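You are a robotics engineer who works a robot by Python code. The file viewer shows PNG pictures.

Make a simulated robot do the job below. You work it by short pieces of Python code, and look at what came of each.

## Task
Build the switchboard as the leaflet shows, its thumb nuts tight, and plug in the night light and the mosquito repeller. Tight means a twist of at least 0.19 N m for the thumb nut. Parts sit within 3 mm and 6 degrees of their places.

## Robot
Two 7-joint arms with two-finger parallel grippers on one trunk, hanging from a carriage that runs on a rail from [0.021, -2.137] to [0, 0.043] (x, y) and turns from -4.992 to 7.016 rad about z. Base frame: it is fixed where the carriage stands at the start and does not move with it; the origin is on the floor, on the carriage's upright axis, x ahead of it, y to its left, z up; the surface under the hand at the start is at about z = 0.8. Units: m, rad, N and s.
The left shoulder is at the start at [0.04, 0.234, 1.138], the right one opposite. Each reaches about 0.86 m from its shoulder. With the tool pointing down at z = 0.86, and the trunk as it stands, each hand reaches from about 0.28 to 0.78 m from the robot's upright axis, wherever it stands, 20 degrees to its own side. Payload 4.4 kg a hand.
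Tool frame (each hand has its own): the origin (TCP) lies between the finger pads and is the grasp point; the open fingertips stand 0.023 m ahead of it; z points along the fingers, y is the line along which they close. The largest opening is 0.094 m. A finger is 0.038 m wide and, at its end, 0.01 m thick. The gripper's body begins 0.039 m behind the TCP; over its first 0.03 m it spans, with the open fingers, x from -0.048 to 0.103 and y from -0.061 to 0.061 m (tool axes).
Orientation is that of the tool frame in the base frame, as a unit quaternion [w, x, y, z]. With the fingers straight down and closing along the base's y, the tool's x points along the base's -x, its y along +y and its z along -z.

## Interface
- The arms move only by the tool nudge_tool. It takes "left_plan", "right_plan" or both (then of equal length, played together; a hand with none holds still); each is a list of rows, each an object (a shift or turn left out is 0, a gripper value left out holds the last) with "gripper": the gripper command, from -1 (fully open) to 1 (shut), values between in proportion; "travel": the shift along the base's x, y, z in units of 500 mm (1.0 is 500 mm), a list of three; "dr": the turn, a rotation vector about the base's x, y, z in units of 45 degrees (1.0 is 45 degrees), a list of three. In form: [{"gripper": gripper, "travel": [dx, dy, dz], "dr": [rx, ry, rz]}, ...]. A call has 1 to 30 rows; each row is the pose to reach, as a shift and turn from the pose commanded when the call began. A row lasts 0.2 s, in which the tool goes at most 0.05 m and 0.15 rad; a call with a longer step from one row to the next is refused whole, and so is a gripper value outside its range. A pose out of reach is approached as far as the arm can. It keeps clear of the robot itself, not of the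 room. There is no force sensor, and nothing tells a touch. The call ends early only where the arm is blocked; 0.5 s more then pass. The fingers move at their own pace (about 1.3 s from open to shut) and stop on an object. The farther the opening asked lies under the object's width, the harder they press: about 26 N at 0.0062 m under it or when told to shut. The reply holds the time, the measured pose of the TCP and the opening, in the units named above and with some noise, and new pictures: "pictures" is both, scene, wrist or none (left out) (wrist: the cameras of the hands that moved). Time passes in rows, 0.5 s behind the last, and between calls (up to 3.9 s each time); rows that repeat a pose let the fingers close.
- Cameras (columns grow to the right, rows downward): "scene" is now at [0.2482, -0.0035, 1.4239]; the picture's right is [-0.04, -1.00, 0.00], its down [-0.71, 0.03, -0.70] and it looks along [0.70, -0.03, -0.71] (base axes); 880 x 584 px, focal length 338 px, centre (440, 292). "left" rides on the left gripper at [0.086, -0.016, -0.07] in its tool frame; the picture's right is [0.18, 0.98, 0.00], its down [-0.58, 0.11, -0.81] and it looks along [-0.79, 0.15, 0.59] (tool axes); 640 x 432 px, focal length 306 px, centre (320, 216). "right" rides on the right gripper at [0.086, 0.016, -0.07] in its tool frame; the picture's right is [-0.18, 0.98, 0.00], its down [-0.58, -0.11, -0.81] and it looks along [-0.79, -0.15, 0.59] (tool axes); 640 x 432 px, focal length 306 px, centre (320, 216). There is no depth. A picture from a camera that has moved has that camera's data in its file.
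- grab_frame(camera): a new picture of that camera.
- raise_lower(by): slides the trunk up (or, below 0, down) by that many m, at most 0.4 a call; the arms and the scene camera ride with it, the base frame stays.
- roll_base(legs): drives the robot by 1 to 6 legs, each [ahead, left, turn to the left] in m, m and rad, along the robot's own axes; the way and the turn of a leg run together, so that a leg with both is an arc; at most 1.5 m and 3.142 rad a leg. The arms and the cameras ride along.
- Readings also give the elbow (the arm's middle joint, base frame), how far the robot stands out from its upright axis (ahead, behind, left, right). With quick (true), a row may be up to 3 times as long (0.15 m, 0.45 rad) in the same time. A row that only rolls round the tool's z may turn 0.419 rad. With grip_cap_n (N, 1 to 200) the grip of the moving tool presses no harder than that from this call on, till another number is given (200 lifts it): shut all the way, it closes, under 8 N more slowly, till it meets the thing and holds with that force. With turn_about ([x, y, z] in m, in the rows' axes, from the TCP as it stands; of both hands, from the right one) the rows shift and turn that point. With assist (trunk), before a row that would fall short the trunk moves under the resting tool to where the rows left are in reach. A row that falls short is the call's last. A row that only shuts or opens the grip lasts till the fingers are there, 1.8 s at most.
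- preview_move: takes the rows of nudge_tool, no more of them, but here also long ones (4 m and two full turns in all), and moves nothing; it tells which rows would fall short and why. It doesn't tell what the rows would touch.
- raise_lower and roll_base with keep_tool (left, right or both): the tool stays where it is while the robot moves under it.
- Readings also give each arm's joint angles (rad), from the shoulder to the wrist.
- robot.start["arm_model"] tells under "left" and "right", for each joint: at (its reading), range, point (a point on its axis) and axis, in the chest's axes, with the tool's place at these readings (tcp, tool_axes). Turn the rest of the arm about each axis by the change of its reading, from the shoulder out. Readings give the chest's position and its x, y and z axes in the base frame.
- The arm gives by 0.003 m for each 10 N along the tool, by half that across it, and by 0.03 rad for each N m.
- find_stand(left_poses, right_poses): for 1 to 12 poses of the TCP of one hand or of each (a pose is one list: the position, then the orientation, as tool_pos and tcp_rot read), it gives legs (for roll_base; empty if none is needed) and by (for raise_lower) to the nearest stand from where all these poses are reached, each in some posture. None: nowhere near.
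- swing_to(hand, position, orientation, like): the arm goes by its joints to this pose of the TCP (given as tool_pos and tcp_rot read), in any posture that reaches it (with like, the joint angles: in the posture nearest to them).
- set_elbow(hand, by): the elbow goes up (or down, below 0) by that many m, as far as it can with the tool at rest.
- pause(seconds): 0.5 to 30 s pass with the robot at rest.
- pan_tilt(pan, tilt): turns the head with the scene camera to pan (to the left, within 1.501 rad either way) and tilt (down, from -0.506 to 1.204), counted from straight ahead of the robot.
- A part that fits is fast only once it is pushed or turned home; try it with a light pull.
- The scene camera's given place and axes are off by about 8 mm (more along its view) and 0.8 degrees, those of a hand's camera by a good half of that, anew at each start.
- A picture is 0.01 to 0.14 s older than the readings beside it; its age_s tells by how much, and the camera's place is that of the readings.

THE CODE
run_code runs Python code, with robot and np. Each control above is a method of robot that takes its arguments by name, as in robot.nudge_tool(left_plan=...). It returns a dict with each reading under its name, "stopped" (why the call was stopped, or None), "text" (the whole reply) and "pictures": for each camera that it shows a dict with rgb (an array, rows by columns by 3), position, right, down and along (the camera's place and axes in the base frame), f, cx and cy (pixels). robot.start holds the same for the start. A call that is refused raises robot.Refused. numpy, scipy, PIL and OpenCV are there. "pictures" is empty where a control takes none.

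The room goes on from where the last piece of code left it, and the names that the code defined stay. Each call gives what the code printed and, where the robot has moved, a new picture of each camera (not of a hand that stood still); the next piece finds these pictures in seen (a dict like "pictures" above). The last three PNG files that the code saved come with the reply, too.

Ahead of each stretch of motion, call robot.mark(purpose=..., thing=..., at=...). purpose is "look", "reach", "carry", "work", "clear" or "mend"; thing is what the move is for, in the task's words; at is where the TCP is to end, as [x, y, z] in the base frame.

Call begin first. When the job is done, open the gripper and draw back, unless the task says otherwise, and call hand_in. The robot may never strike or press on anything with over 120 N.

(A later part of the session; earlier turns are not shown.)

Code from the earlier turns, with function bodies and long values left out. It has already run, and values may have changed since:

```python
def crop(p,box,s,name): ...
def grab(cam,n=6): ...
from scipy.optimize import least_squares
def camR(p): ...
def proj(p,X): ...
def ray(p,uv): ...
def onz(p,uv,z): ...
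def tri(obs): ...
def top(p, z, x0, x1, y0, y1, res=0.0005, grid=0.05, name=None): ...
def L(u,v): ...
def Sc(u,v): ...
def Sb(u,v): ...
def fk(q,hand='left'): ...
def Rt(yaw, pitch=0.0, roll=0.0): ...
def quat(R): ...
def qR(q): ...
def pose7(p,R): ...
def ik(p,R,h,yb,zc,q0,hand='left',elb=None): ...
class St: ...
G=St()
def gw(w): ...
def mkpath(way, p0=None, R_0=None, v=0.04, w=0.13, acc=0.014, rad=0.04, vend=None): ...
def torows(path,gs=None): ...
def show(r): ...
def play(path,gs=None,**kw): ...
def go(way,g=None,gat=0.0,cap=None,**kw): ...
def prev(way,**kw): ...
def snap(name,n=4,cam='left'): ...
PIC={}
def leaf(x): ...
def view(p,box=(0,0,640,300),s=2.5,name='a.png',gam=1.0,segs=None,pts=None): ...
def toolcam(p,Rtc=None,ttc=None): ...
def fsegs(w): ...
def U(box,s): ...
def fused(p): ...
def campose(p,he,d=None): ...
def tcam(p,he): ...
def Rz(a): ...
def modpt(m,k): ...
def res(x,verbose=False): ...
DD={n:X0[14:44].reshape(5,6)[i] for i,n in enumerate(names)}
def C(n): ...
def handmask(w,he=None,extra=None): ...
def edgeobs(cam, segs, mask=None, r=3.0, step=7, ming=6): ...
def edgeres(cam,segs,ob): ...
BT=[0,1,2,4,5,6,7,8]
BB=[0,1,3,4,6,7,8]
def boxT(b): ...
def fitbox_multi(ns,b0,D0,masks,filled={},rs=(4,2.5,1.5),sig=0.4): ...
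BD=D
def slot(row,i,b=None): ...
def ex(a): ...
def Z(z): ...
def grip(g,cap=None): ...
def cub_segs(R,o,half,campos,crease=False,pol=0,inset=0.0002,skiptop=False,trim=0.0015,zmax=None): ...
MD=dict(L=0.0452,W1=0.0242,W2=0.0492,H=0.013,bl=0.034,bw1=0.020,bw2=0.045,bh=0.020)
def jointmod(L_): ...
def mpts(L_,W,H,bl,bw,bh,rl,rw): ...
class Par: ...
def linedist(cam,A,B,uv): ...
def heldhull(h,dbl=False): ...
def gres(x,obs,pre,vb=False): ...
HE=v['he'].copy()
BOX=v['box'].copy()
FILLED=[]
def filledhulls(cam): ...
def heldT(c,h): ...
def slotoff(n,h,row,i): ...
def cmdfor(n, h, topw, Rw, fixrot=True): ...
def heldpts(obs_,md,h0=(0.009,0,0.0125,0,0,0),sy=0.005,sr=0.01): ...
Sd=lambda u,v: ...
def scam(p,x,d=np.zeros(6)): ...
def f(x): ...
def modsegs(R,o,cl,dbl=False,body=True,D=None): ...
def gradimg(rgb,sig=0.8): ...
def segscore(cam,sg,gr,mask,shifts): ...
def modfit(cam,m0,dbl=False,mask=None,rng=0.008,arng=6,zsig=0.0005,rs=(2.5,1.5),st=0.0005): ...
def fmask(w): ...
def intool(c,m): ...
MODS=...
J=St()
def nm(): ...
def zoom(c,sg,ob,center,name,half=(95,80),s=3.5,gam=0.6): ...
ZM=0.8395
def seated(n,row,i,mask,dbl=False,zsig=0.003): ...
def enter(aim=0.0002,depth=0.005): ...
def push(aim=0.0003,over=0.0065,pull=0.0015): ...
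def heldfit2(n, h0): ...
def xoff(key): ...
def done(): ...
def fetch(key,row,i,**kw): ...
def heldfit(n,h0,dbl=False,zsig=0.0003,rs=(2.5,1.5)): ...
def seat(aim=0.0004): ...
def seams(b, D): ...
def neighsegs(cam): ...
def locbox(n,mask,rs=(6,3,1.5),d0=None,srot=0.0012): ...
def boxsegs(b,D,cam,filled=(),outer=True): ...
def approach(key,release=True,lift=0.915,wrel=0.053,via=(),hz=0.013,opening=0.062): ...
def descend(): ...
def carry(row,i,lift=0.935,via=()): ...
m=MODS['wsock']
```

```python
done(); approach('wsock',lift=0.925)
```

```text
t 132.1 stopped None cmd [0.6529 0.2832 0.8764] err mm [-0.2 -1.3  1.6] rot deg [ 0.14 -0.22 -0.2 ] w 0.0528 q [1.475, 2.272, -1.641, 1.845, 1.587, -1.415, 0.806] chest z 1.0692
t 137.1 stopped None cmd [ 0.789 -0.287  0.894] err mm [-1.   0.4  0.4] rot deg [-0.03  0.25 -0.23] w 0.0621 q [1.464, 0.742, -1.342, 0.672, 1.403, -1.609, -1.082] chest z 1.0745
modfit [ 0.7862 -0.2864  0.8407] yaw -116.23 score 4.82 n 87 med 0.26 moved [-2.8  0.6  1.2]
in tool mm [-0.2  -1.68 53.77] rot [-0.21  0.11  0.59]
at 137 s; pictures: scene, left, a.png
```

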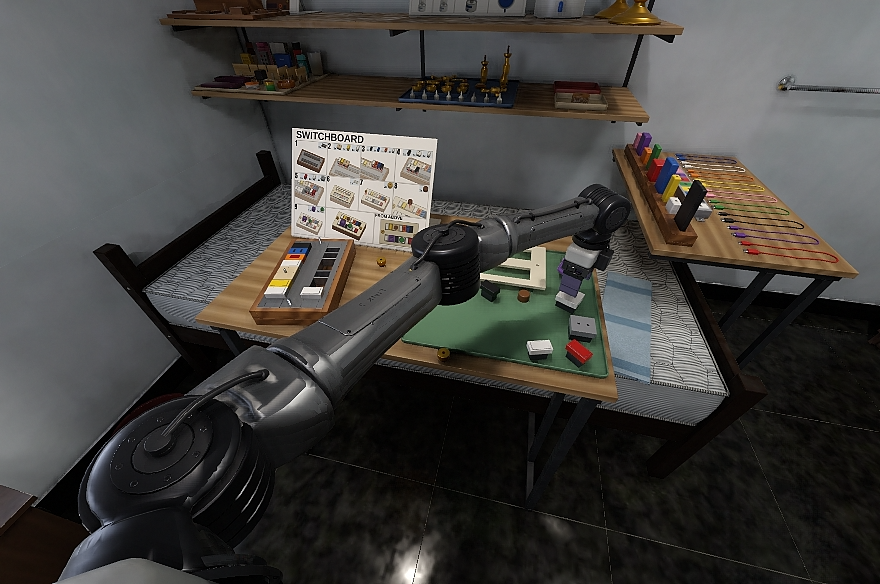

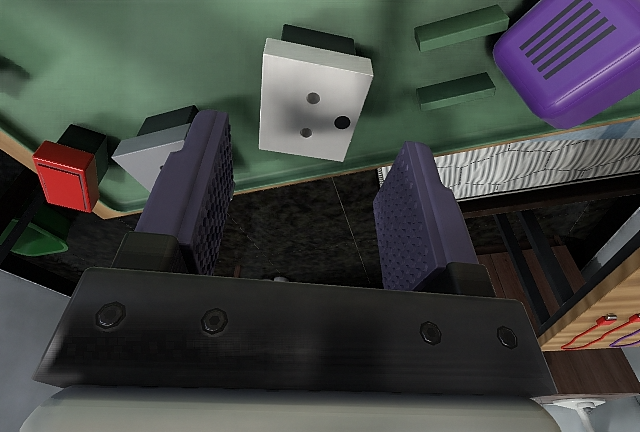

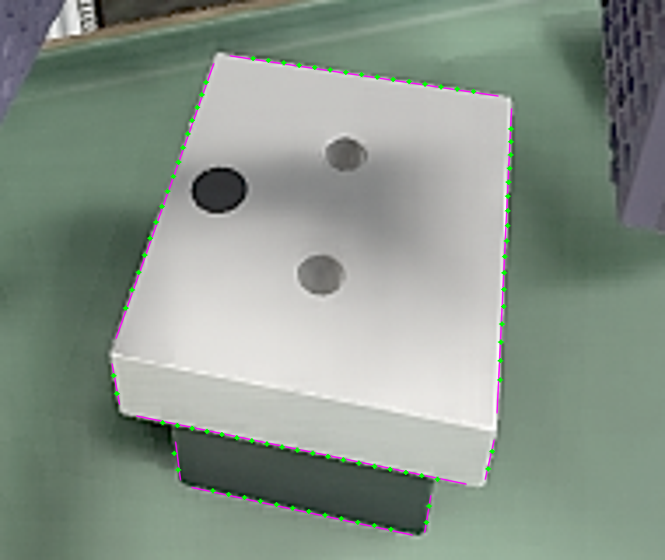

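```python
J.nh=J.n; J.m[2]=0.8397
ok=descend(); print(ok)
def fitdims(ns,m0,dbl,z=None):
    ks=['L','W2' if dbl else 'W1','H','bl','bw2' if dbl else 'bw1','bh']; x=np.r_[m0,[MD[k] for k in ks],np.zeros(6*len(ns))]
    def sgs(x,i,cl=None):
        D={**MD,**dict(zip(ks,x[4:10]))}; c=campose(PIC[ns[i]],HE,x[10+6*i:16+6*i])
        if cl is None: cl=Rz(x[3]).T@(c['position']-x[:3])
        return c,modsegs(Rz(x[3]),x[:3],cl,dbl,True,D),cl
    for r_ in(4,2.5,1.5):
        pre=[sgs(x,i) for i in range(len(ns))]; obs=[edgeobs(c,s_,fmask(PIC[n]['w']),r_,ming=4,step=5) for (c,s_,_),n in zip(pre,ns)]
        def f(x):
            dd=x[10:].reshape(-1,6); r=[(dd[:,:3]/0.0005).ravel(),(dd[:,3:]/0.0015).ravel(),[(x[4]-0.045)/0.0001,(x[8]-MD[ks[4]]-0.0004)/0.0003,(x[6]+x[9]-0.0357)/0.0003]]
            for i in range(len(ns)):
                c,s_,_=sgs(x,i,pre[i][2]); e=edgeres(c,s_,obs[i])/0.6; r.append(e/(1+(e/1.2)**2)**0.35)
            return np.concatenate(r)
        x=least_squares(f,x,x_scale=0.001).x
    print(x[:4],dict(zip(ks,(x[4:10]*1000).round(2).tolist()))); c,s_,_=sgs(x,len(ns)-1); h,_=intool(c,x[:4]); zoom(c,s_,obs[-1],x[:3]-Z(0.012),'a.png',(100,95),4)
    return dict(zip(ks,x[4:10])),h
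DS,hS=fitdims([J.nh,J.n],J.m,True)
```

```text
t 138.3 stopped None cmd [ 0.7868 -0.2864  0.8524] err mm [ 0.9 -1.2  0.4] rot deg [ 0.07  0.32 -0.05] w 0.0621 q [1.45, 0.74, -1.45, 0.665, 1.489, -1.527, -1.087] chest z 1.0645
modfit [ 0.7872 -0.2863  0.8401] yaw -116.13 score 4.42 n 102 med 0.31 moved [1.  0.1 0.4]
in tool mm [ 1.53 -0.96 12.86] rot [-0.21  0.07 -0.01]
True
[ 0.7865 -0.2869  0.8399 -2.0282] {'L': 45.02, 'W2': 49.38, 'H': 13.76, 'bl': 33.78, 'bw2': 44.35, 'bh': 21.88}
in tool mm [ 0.93 -0.86 13.23] rot [-0.22  0.07  0.06]
at 138 s; pictures: scene, left, b.png, a.png
```

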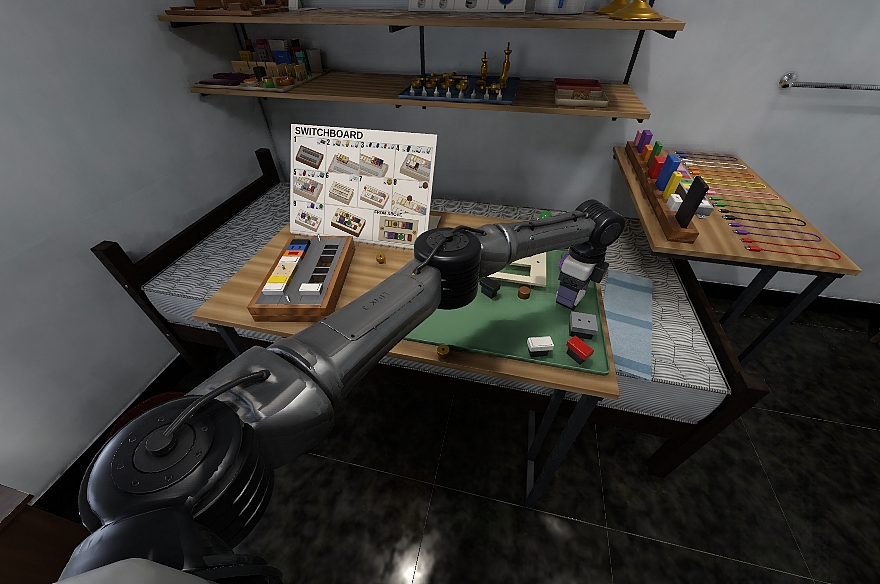

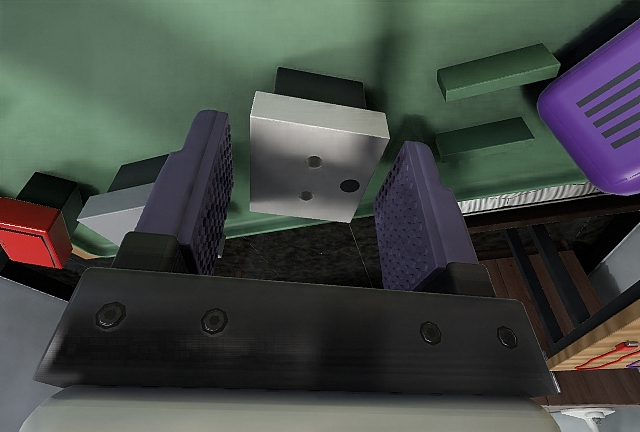

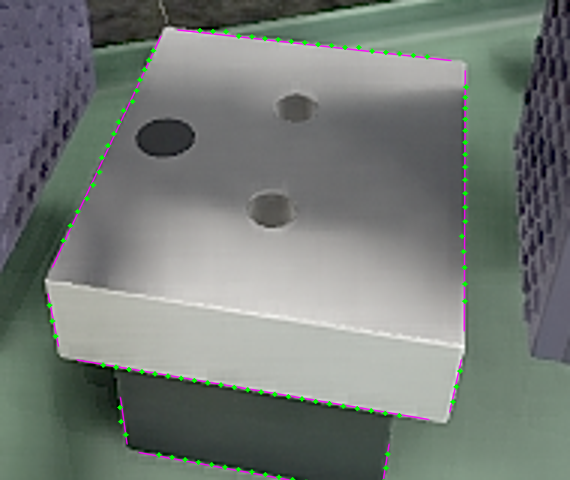

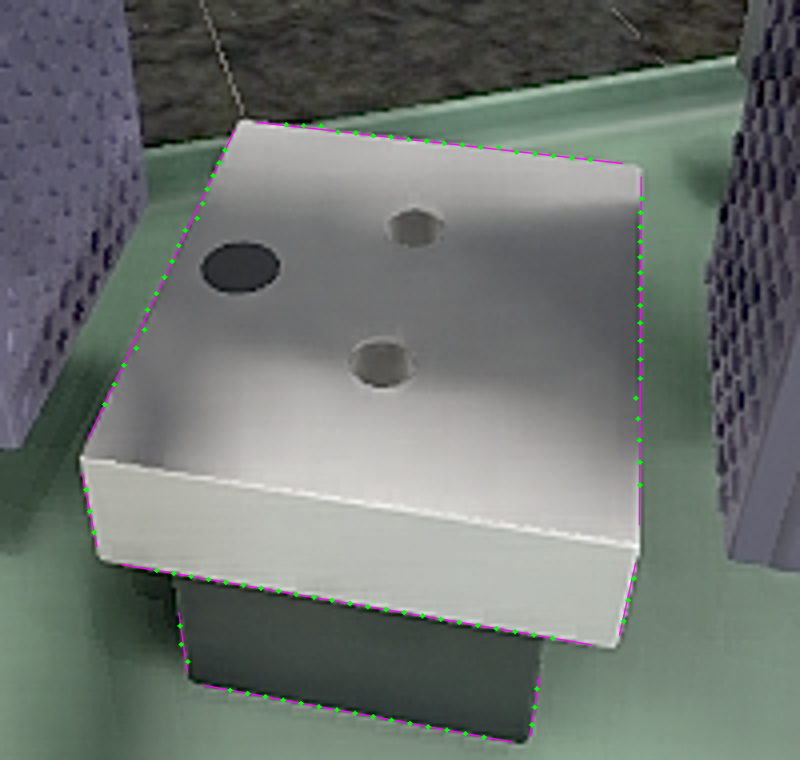

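```python
MD0=dict(MD); MD.update(DS); HT=MD['H']+MD['bh']; J.h=hS.copy()
OFFB=np.array([-0.0003,-0.0007,0.0])
carry(1,1)
```

```text
t 139.6 stopped None cmd [ 0.7868 -0.2864  0.8524] err mm [ 1.1 -1.2  0.5] rot deg [ 0.07  0.32 -0.05] w 0.0448 q [1.45, 0.74, -1.449, 0.665, 1.487, -1.527, -1.087] chest z 1.0645
t 145.0 stopped None cmd [0.6825 0.29   0.9035] err mm [ 1.1 -1.8  3.1] rot deg [ 0.13 -0.1  -0.29] w 0.0448 q [1.504, 2.218, -1.534, 1.73, 1.602, -1.548, 0.745] chest z 1.059
held [ 0.38 -0.01 13.1 ] [ 0.01  0.02 -0.33] n 85 med 0.07
locbox [-1.59  0.85 -1.01 -0.11  0.76 -0.23] sd [0.43 0.12 0.18] n 52 med 0.08, >1px: 0
bottom rel slot mm [1.19 0.26 8.83] rot deg [ 0.42 -0.07 -0.09] tool-cmd [-0.51 -0.76  1.7 ]
at 145 s; pictures: scene, left, a.png
```

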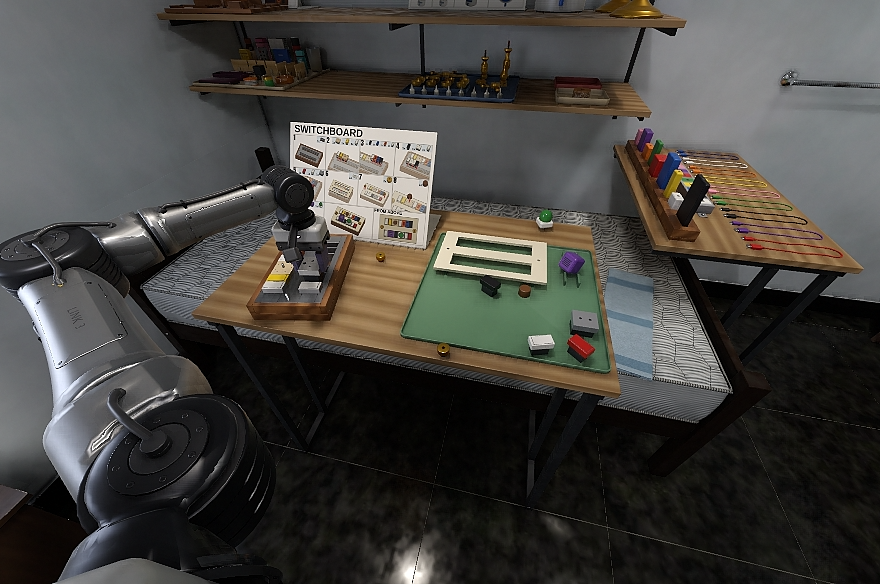

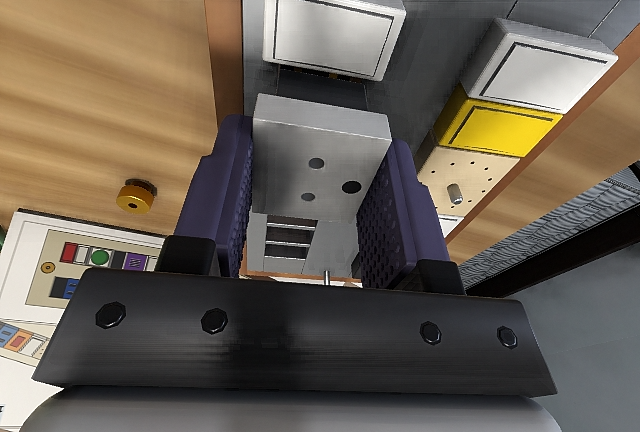

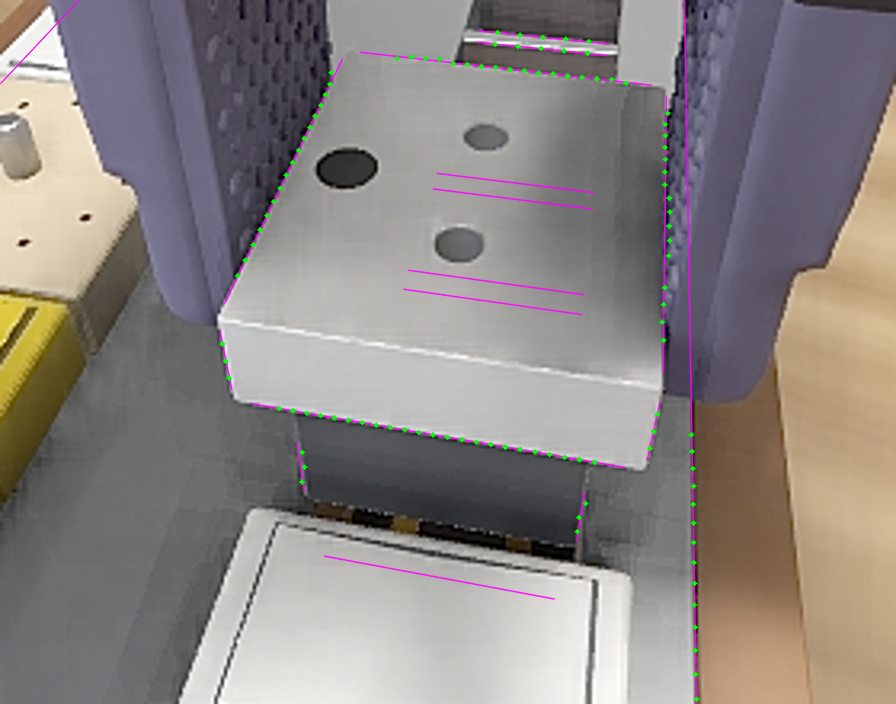

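```python
SEAT={(0,0):(0.2,-0.35),(0,1):(0.1,0.5),(0,2):(-0.4,-0.15),(0,3):(0.2,0.45),(0,4):(0.2,-0.5),(0,5):(0.0,0.3),(0,6):(0.2,0.06),(1,0):(0.45,-0.58)}
SHARP=set()
def seatsegs(cam):
    S_=[]; R,o=boxT(BOX)
    for (row,i),(du,dv) in SEAT.items():
        if (row,i) not in FILLED: continue
        D=DS if (row,i) in SHARP else MD0; bs=(BT,BB)[row]; W=(D['W2'] if bs[i+1]-bs[i]==2 else MD0['W1'])/2; L_=D['L']/2
        s_=slot(row,i)+R@np.array([du/1000,dv/1000,D['H']]); c=R.T@(cam['position']-s_); P_=lambda a,b:s_+R@np.array([a,b,0])
        if c[0]<W: S_.append((P_(W,-L_+0.003),P_(W,L_-0.003),R[:,0],0))
        for sv in(-1,1):
            if sv*c[1]<L_: S_.append((P_(-W+0.002,sv*L_),P_(W-0.002,sv*L_),sv*R[:,1],0))
    return S_
def locbox(n,mask,rs=(6,3,1.5),d0=None,srot=0.0012):
    p=PIC[n]; d=np.zeros(6) if d0 is None else np.array(d0,float)
    for k,r_ in enumerate(list(rs)+[1.5]):
        pre=campose(p,HE,d); sg=boxsegs(BOX,BD,pre,FILLED); ob=edgeobs(pre,sg,mask|filledhulls(pre),r_); n1=len(ob)
        if k>0:
            s2=seatsegs(pre); ob+=[(o[0]+len(sg),)+o[1:] for o in edgeobs(pre,s2,mask,min(r_,2.0),step=10)]; sg=sg+s2
        wt=np.where(np.arange(len(ob))<n1,0.6,1.2)
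        def f(d):
            e=edgeres(campose(p,HE,d),sg,ob)/wt; return np.r_[e/(1+(e/1.0)**2)**0.35,(d[:3]-[-0.0007,0,0])/0.001,(d[3:5]-[-0.0003,0.0009])/srot,d[5]/0.003]
        sol=least_squares(f,d,x_scale=0.001); d=sol.x
    DD[n]=d; e=edgeres(C(n),sg,ob); sd=np.sqrt(np.diag(np.linalg.inv(sol.jac.T@sol.jac)))
    print('locbox',(d*1000).round(2),'sd',(sd[:3]*1000).round(2),'n',n1,len(e)-n1,'med %.2f %.2f, >1px: %d'%(np.median(abs(e[:n1])),np.median(abs(e[n1:])) if len(e)>n1 else 0,(abs(e)>1).sum())); return sg,ob
sg,ob=locbox(J.n,J.mask); e,_=slotoff(J.n,J.hh,1,1)
view(C(J.n),(180,0,640,290),2.6,'a.png',0.6,[a[:2] for a in sg],[o[2] for o in ob]);
```

```text
locbox [-0.83  0.9  -1.51  0.15  0.49 -1.15] sd [0.23 0.12 0.15] n 53 43 med 0.11 0.17, >1px: 5
bottom rel slot mm [1.97 0.15 8.33] rot deg [ 0.43 -0.08 -0.14] tool-cmd [ 0.26 -0.72  1.2 ]
at 145 s; pictures: a.png
```

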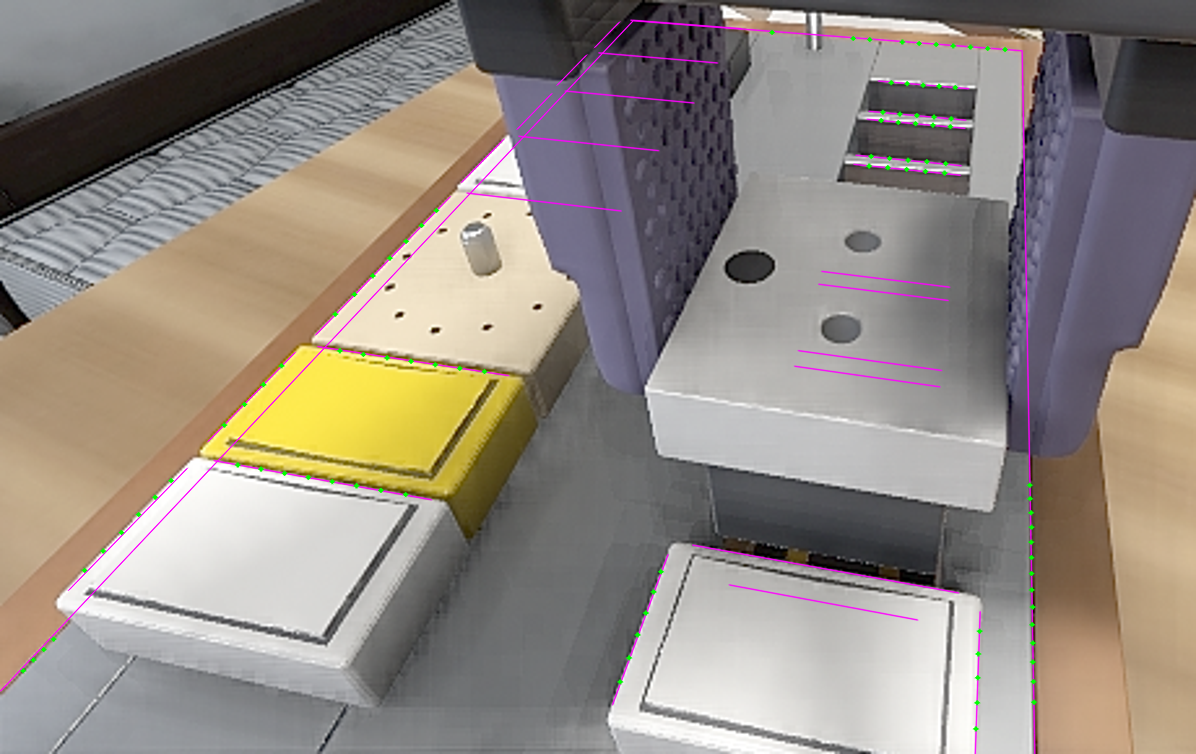

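```python
seated(J.n,1,0,None,zsig=0.0001)
if enter(0.0005): push(0.0006)
else: print('NOT IN'); zoom(C(J.n),None,None,slot(*J.slot)+Z(0.015),'a.png')
```

```text
seated (1, 0) [ 0.32 -0.65 13.66] yaw 0.20 45
bottom rel slot mm [1.97 0.   8.33] rot deg [ 0.2  -0.09 -0.14] tool-cmd [ 0.26 -0.72  1.2 ]
t 146.5 stopped None cmd [0.6811 0.2897 0.8902] err mm [ 1.4 -1.2 -0.1] rot deg [ 0.    0.   -0.51] w 0.0448 q [1.511, 2.22, -1.578, 1.733, 1.597, -1.51, 0.747] chest z 1.0589
locbox [-0.47  0.11 -0.47 -1.04 -0.98  0.87] sd [0.24 0.13 0.15] n 40 46 med 0.08 0.25, >1px: 6
bottom rel slot mm [ 0.91 -0.59 -6.57] rot deg [ 0.02 -0.08 -0.03] tool-cmd [ 0.77 -1.05 -0.37]
deflection mm [ 0.5  -0.33 -1.57]
t 148.6 stopped None cmd [0.6807 0.2902 0.876 ] err mm [ 1.3 -1.6 -1.7] rot deg [-0.1  -0.13 -0.51] w 0.0448 q [1.513, 2.22, -1.621, 1.73, 1.592, -1.466, 0.742] chest z 1.0586
locbox [-0.19  0.64 -0.5  -1.08 -0.37 -0.1 ] sd [0.25 0.13 0.15] n 33 36 med 0.11 0.27, >1px: 0
held2 [ 0.38  0.04 13.12] [ 0.01 -0.01 -0.15]
top rel slot [ 0.92  0.1  13.23] tool-cmd [ 1.1  -0.89 -2.01]
at 149 s; pictures: scene, left, a.png
```

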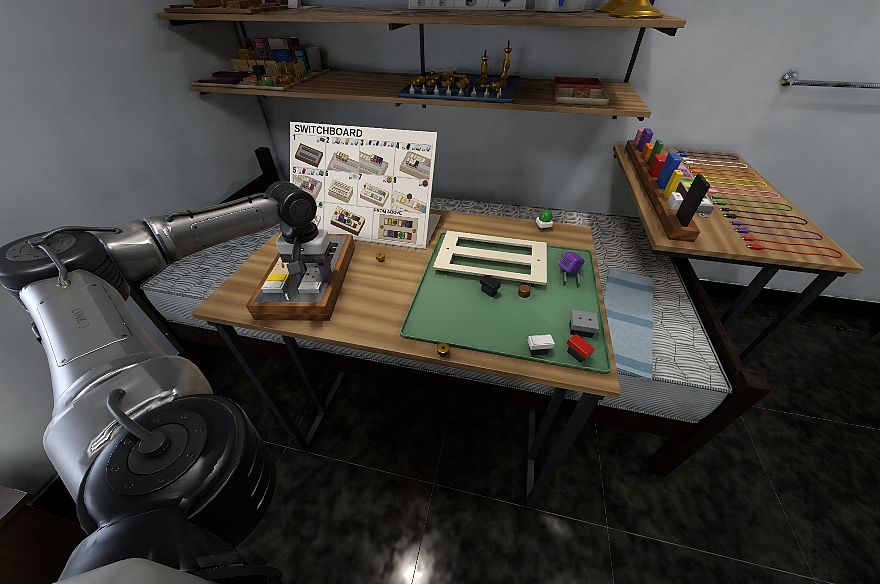

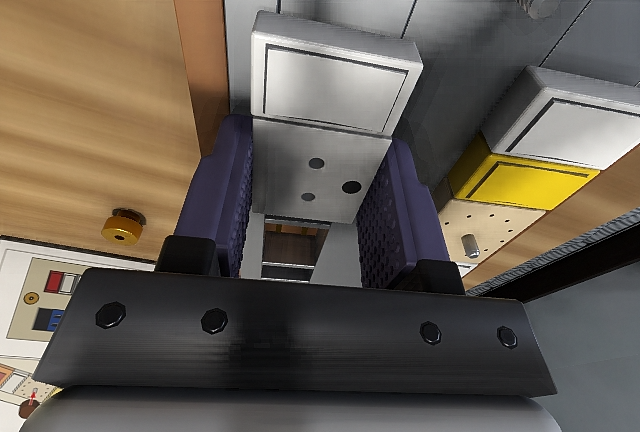

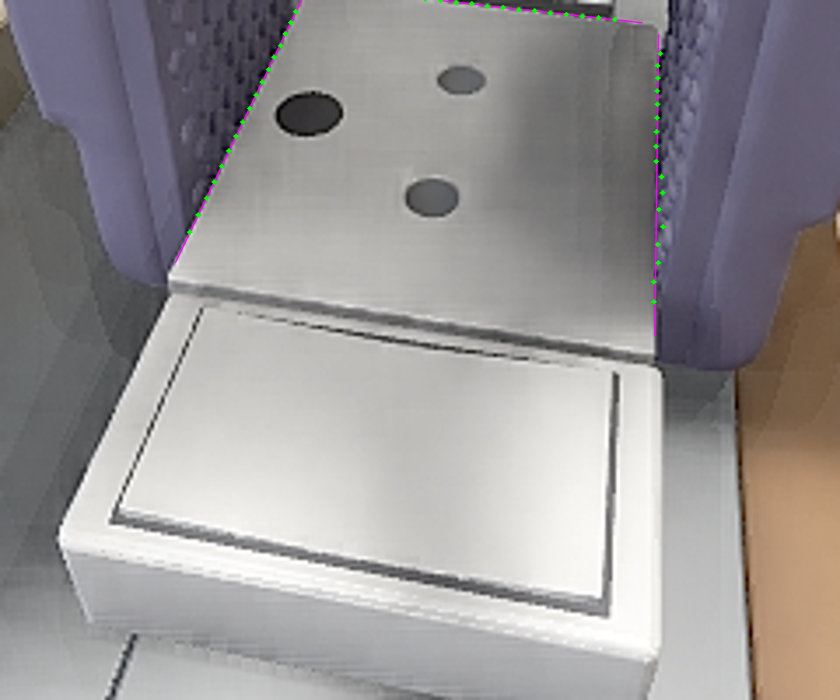

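```python
SEAT[(1,1)]=(0.7,0.1); SHARP.add((1,1)); MD.update(MD0); HT=MD['H']+MD['bh']
OFFB=np.array([0.0003,-0.0008,0.0003])
fetch('black2',1,2,hz=0.0158,opening=0.056)
```

```text
t 149.7 stopped None cmd [0.6807 0.2902 0.876 ] err mm [-0.2 -0.5  0.8] rot deg [-0.1  -0.13  0.06] w 0.0528 q [1.511, 2.22, -1.616, 1.731, 1.593, -1.47, 0.752] chest z 1.059
t 152.8 stopped None cmd [ 0.7837 -0.1068  0.894 ] err mm [ 0.8 -0.6  0.6] rot deg [ 0.11 -0.03 -0.17] w 0.0557 q [1.414, 1.278, -1.381, 1.29, 1.517, -1.595, 0.456] chest z 1.0653
modfit [ 0.7758 -0.1024  0.8391] yaw -34.11 score 3.66 n 68 med 0.37 moved [-0.7 -0.2 -0.4]
in tool mm [10.2  -0.61 55.88] rot [ 0.   -0.02  1.39]
t 154.5 stopped None cmd [ 0.7822 -0.1068  0.8543] err mm [ 0.9  0.6 -0.4] rot deg [ 0.    0.   -0.34] w 0.0557 q [1.335, 1.276, -1.391, 1.295, 1.518, -1.506, 0.436] chest z 1.0653
modfit [ 0.7761 -0.1019  0.839 ] yaw -33.91 score 3.72 n 83 med 0.48 moved [ 0.3  0.5 -0.1]
in tool mm [ 8.2  -0.16 14.9 ] rot [-0.02  0.04 -0.31]
t 155.9 stopped None cmd [ 0.7822 -0.1068  0.8543] err mm [ 0.8  0.6 -0.5] rot deg [ 0.    0.   -0.34] w 0.044 q [1.333, 1.276, -1.391, 1.295, 1.518, -1.506, 0.436] chest z 1.0653
t 159.5 stopped None cmd [0.7256 0.2998 0.9048] err mm [ 1.9 -0.3 -2.1] rot deg [-0.22 -0.14 -0.29] w 0.044 q [1.445, 2.122, -1.541, 1.536, 1.641, -1.494, 0.649] chest z 1.0651
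held [ 7.99  0.01 14.99] [-0.02  0.07  0.29] n 70 med 0.28
locbox [-0.65  0.16  0.14 -1.06  0.25 -0.12] sd [0.19 0.12 0.13] n 42 57 med 0.11 0.27, >1px: 0
bottom rel slot mm [1.98 0.12 4.9 ] rot deg [-0.52 -0.08 -0.08] tool-cmd [ 1.09 -0.12 -1.69]
at 160 s; pictures: scene, left, b.png, a.png
```

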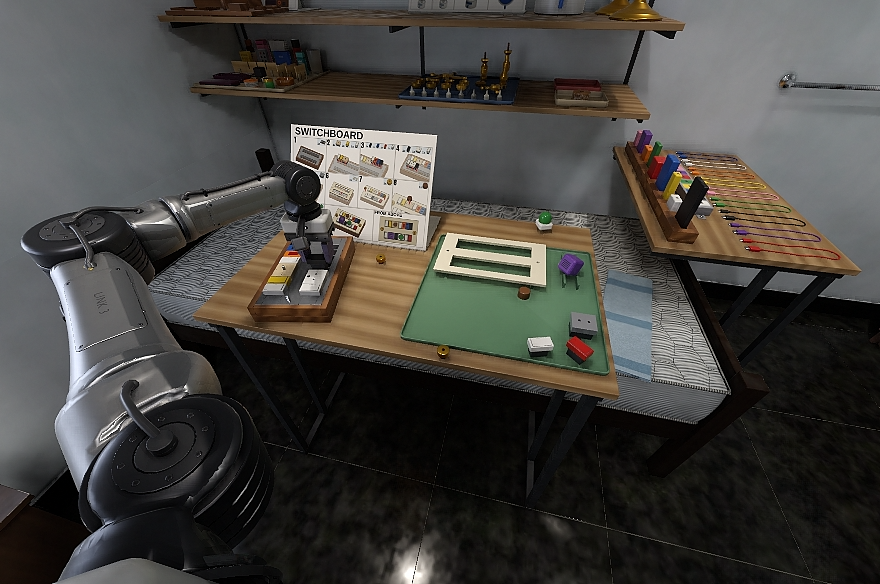

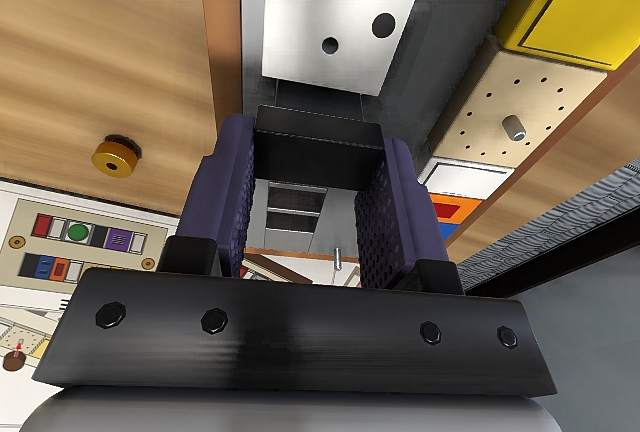

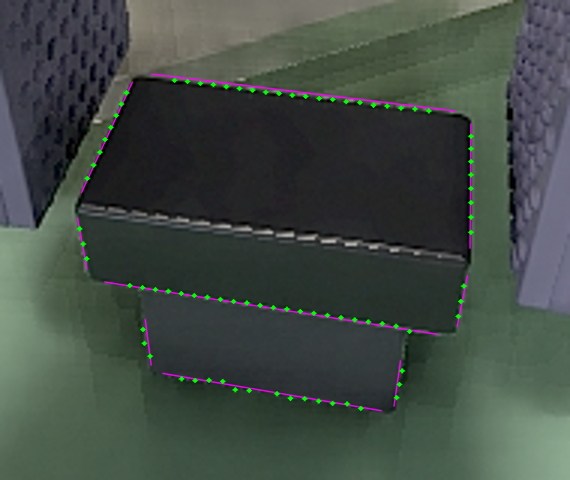

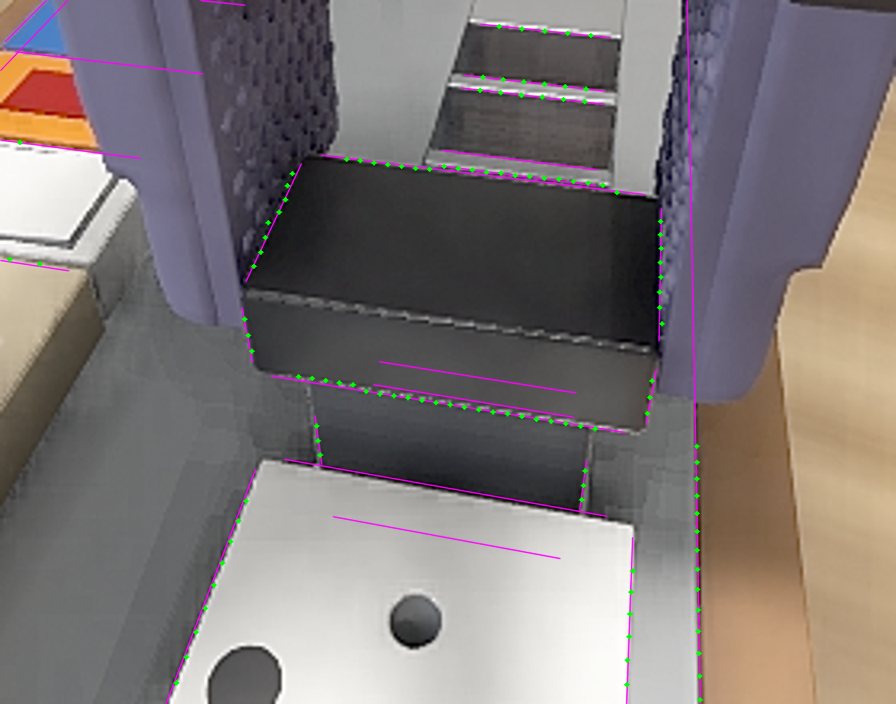

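```python
SEAT[(1,1)]=(0.35,0.1)
if enter(0.0005): push(0.0005)
else: print('NOT IN'); zoom(C(J.n),None,None,slot(*J.slot)+Z(0.015),'a.png')
```

```text
bottom rel slot mm [1.97 0.25 4.9 ] rot deg [-0.31 -0.06 -0.08] tool-cmd [ 1.09 -0.12 -1.69]
t 160.9 stopped None cmd [0.7242 0.2992 0.8949] err mm [ 1.2 -0.3 -0.5] rot deg [-0.1  -0.13 -0.35] w 0.044 q [1.454, 2.124, -1.559, 1.543, 1.635, -1.484, 0.653] chest z 1.0614
locbox [-0.3   0.23 -0.35 -1.28  0.06 -1.13] sd [0.18 0.11 0.13] n 55 60 med 0.07 0.41, >1px: 0
bottom rel slot mm [ 0.18 -0.06 -4.14] rot deg [-0.28 -0.06 -0.16] tool-cmd [ 0.8  -0.3  -0.83]
deflection mm [-0.29 -0.17  0.86]
t 162.8 stopped None cmd [0.7245 0.2994 0.8775] err mm [ 0.9 -2.  -1.1] rot deg [-0.09 -0.24 -0.35] w 0.044 q [1.456, 2.119, -1.609, 1.543, 1.634, -1.433, 0.654] chest z 1.061
locbox [-0.7   0.7  -0.75 -1.26 -0.32  0.27] sd [0.2  0.12 0.12] n 46 60 med 0.11 0.37, >1px: 17
held2 [ 7.94  0.02 14.95] [-0.02 -0.03  0.61]
top rel slot [-0.13 -0.42 13.27] tool-cmd [ 0.27 -1.03 -1.65]
at 163 s; pictures: scene, left, a.png
```

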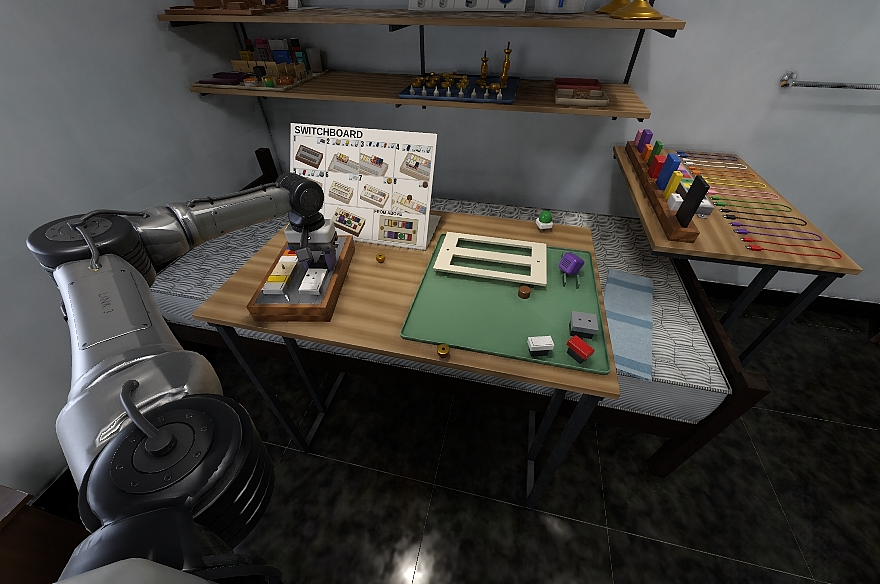

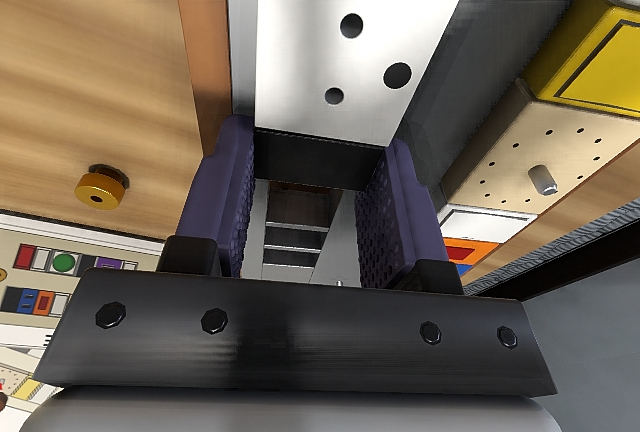

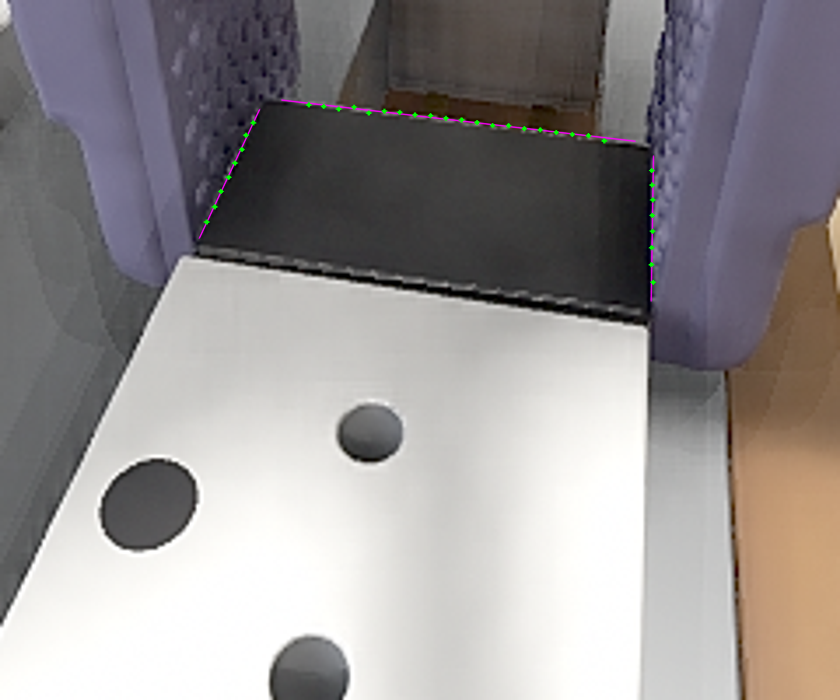

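```python
SEAT[(1,2)]=(-0.1,-0.3); MD.update(DS); HT=MD['H']+MD['bh']
MODS['grey']=(0.7005,-0.3076,0.8398,-90)
done(); approach('grey',opening=0.056)
MD.update(MD0)
m=np.array(MODS['red'],float); m[3]=np.radians(m[3]); mr,_,_=modfit(C(J.nh),m,False,fmask(0.062)); MD.update(DS)
```

```text
t 163.8 stopped None cmd [0.7245 0.2994 0.8775] err mm [ 1.5 -2.3  1.1] rot deg [-0.08 -0.35 -0.35] w 0.0528 q [1.454, 2.121, -1.604, 1.545, 1.634, -1.435, 0.654] chest z 1.0614
t 168.2 stopped None cmd [ 0.7005 -0.3076  0.8943] err mm [-0.4 -0.7  2.2] rot deg [ 0.16  0.16 -0.16] w 0.0557 q [1.491, 0.855, -1.445, 1.141, 1.497, -1.609, -0.271] chest z 1.0668
modfit [ 0.699  -0.3084  0.8401] yaw -89.45 score 4.27 n 87 med 0.09 moved [-1.5 -0.8  0.3]
in tool mm [-0.06 -0.94 56.47] rot [-0.12 -0.07 -0.64]
modfit [ 0.6299 -0.2976  0.8399] yaw -42.32 score 4.66 n 48 med 0.15 moved [-1.1 -2.6  0.4]
at 168 s; pictures: scene, left, a.png
```

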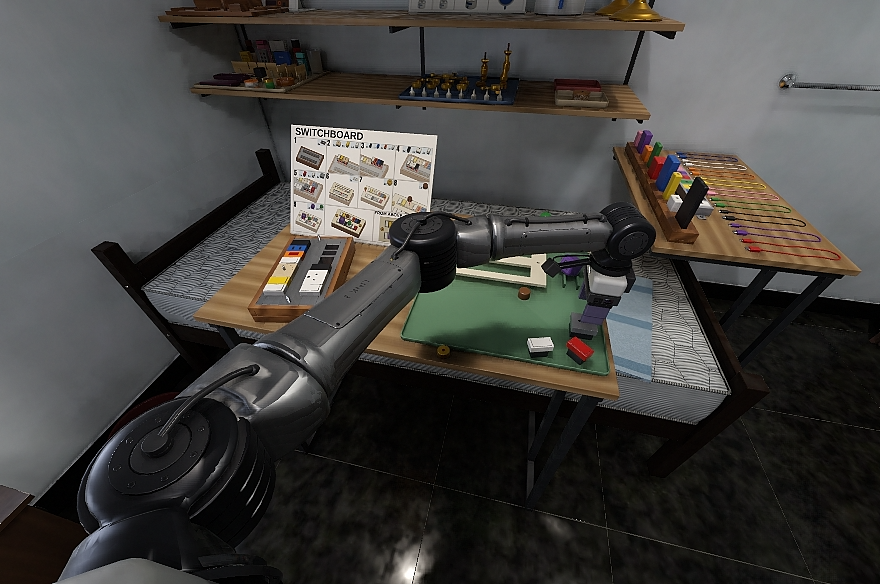

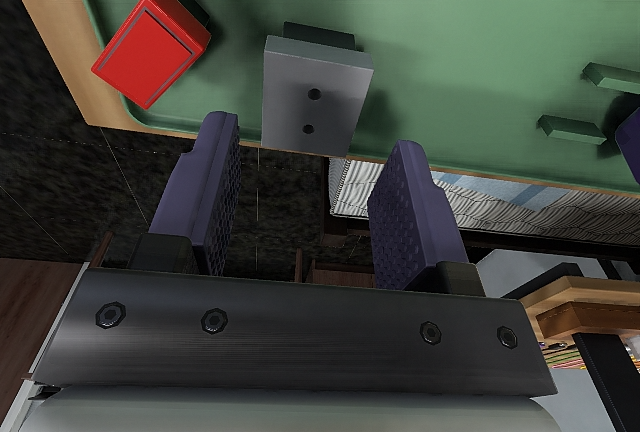

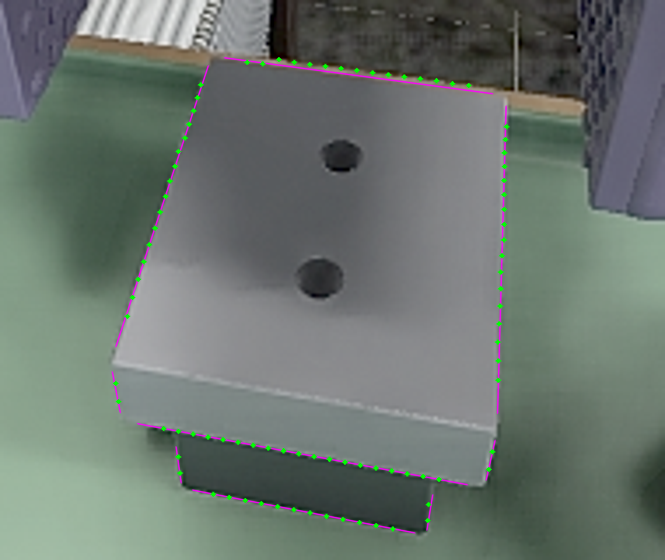

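```python
MODS['red']=(0.6299,-0.2976,ZM,-42.3); OFFB=np.array([0.0008,-0.0006,0.0])
if descend(): carry(1,3)
else: print('NOT OK')
```

```text
t 169.4 stopped None cmd [ 0.6993 -0.3079  0.8522] err mm [ 1.3 -0.9 -0.3] rot deg [ 0.08  0.08 -0.15] w 0.0557 q [1.417, 0.846, -1.445, 1.129, 1.475, -1.539, -0.265] chest z 1.0668
modfit [ 0.7003 -0.3074  0.8395] yaw -89.49 score 4.23 n 99 med 0.13 moved [ 1.4  1.  -0.6]
in tool mm [ 1.48  0.28 12.67] rot [-0.07 -0.03 -0.03]
t 170.5 stopped None cmd [ 0.6993 -0.3079  0.8522] err mm [ 1.8 -0.7 -0.2] rot deg [ 0.08  0.08 -0.15] w 0.0447 q [1.417, 0.845, -1.443, 1.127, 1.475, -1.539, -0.265] chest z 1.0668
t 175.2 stopped None cmd [0.7552 0.3063 0.903 ] err mm [ 0.6 -2.1 -0.9] rot deg [-0.09 -0.24 -0.07] w 0.0447 q [1.504, 2.051, -1.557, 1.401, 1.607, -1.527, 0.59] chest z 1.0665
held [ 1.27  0.01 13.08] [ 0.08 -0.04 -0.15] n 86 med 0.09
locbox [-0.23  0.94 -0.13 -1.13 -0.84  2.05] sd [0.19 0.12 0.15] n 25 51 med 0.10 0.43, >1px: 18
bottom rel slot mm [ 0.59 -0.46  6.06] rot deg [ 0.02 -0.1   0.3 ] tool-cmd [ 0.39 -1.15 -0.53]
at 175 s; pictures: scene, left, b.png, a.png
```

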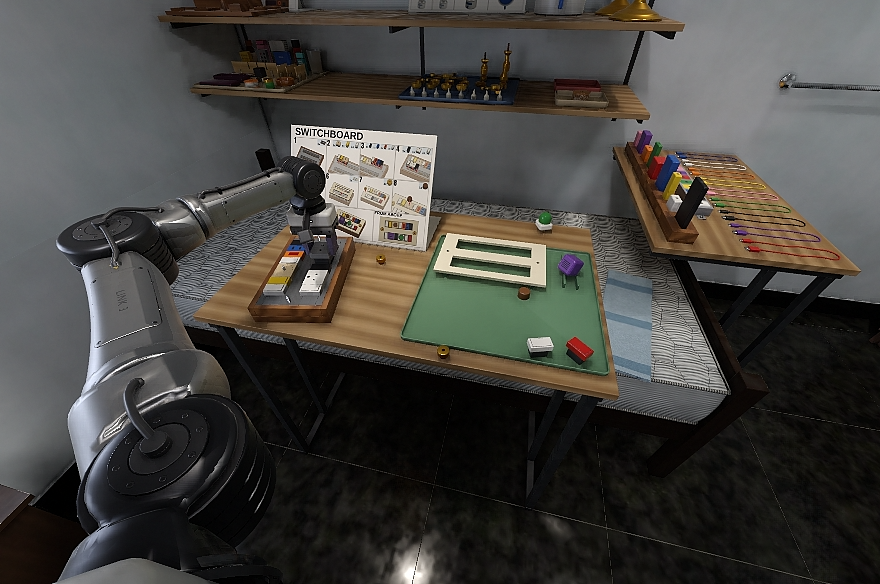

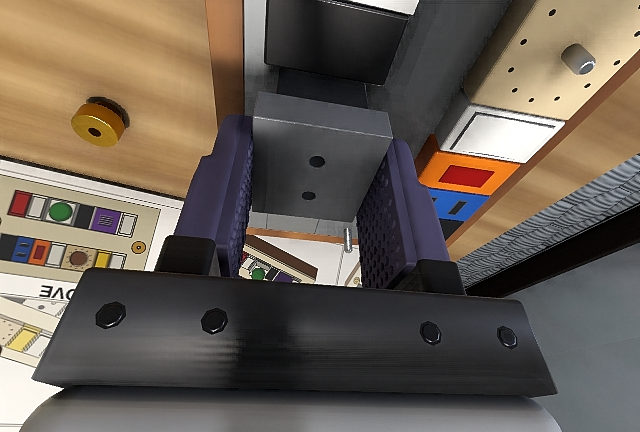

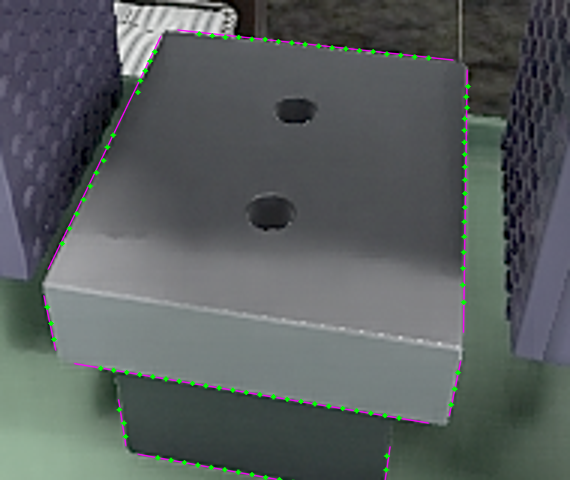

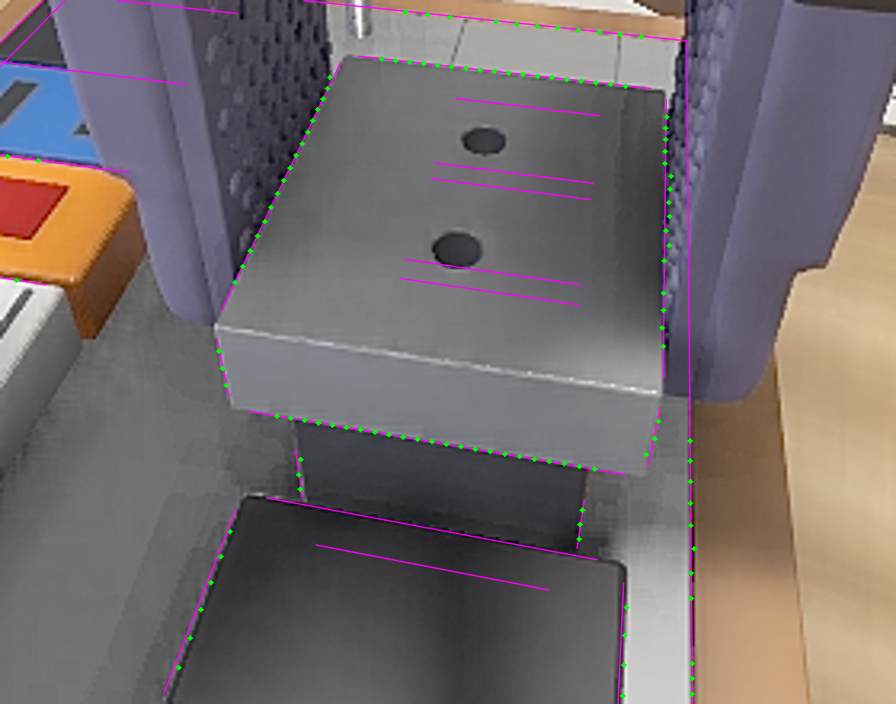

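```python
if enter(0.0004): push(0.0004)
else: print('NOT IN'); zoom(C(J.n),None,None,slot(*J.slot)+Z(0.015),'a.png')
```

```text
bottom rel slot mm [ 0.62 -0.53  6.06] rot deg [-0.09 -0.16  0.3 ] tool-cmd [ 0.39 -1.15 -0.53]
t 176.4 stopped None cmd [0.7549 0.3067 0.8919] err mm [-0.2 -1.6  1.3] rot deg [-0.09 -0.24 -0.42] w 0.0447 q [1.508, 2.049, -1.587, 1.401, 1.611, -1.499, 0.581] chest z 1.0665
locbox [-0.34  0.38 -0.4  -0.41  0.5  -0.58] sd [0.13 0.09 0.19] n 26 45 med 0.06 0.35, >1px: 7
bottom rel slot mm [-0.35 -0.07 -3.37] rot deg [-0.07 -0.14 -0.27] tool-cmd [-0.31 -1.4   1.09]
deflection mm [-0.7  -0.25  1.63]
t 178.5 stopped None cmd [0.7556 0.3069 0.876 ] err mm [-0.4 -1.1 -2.6] rot deg [-0.09 -0.24 -0.31] w 0.0447 q [1.48, 2.044, -1.606, 1.393, 1.632, -1.463, 0.574] chest z 1.0576
locbox [-0.39 -0.14  0.64 -1.18 -0.12 -3.16] sd [0.1  0.08 0.11] n 42 64 med 0.08 0.48, >1px: 12
held2 [ 1.32 -0.02 12.96] [ 0.09 -0.   -0.  ]
top rel slot [-0.03  0.05 13.82] tool-cmd [-0.59 -1.4  -1.56]
at 179 s; pictures: scene, left, a.png
```

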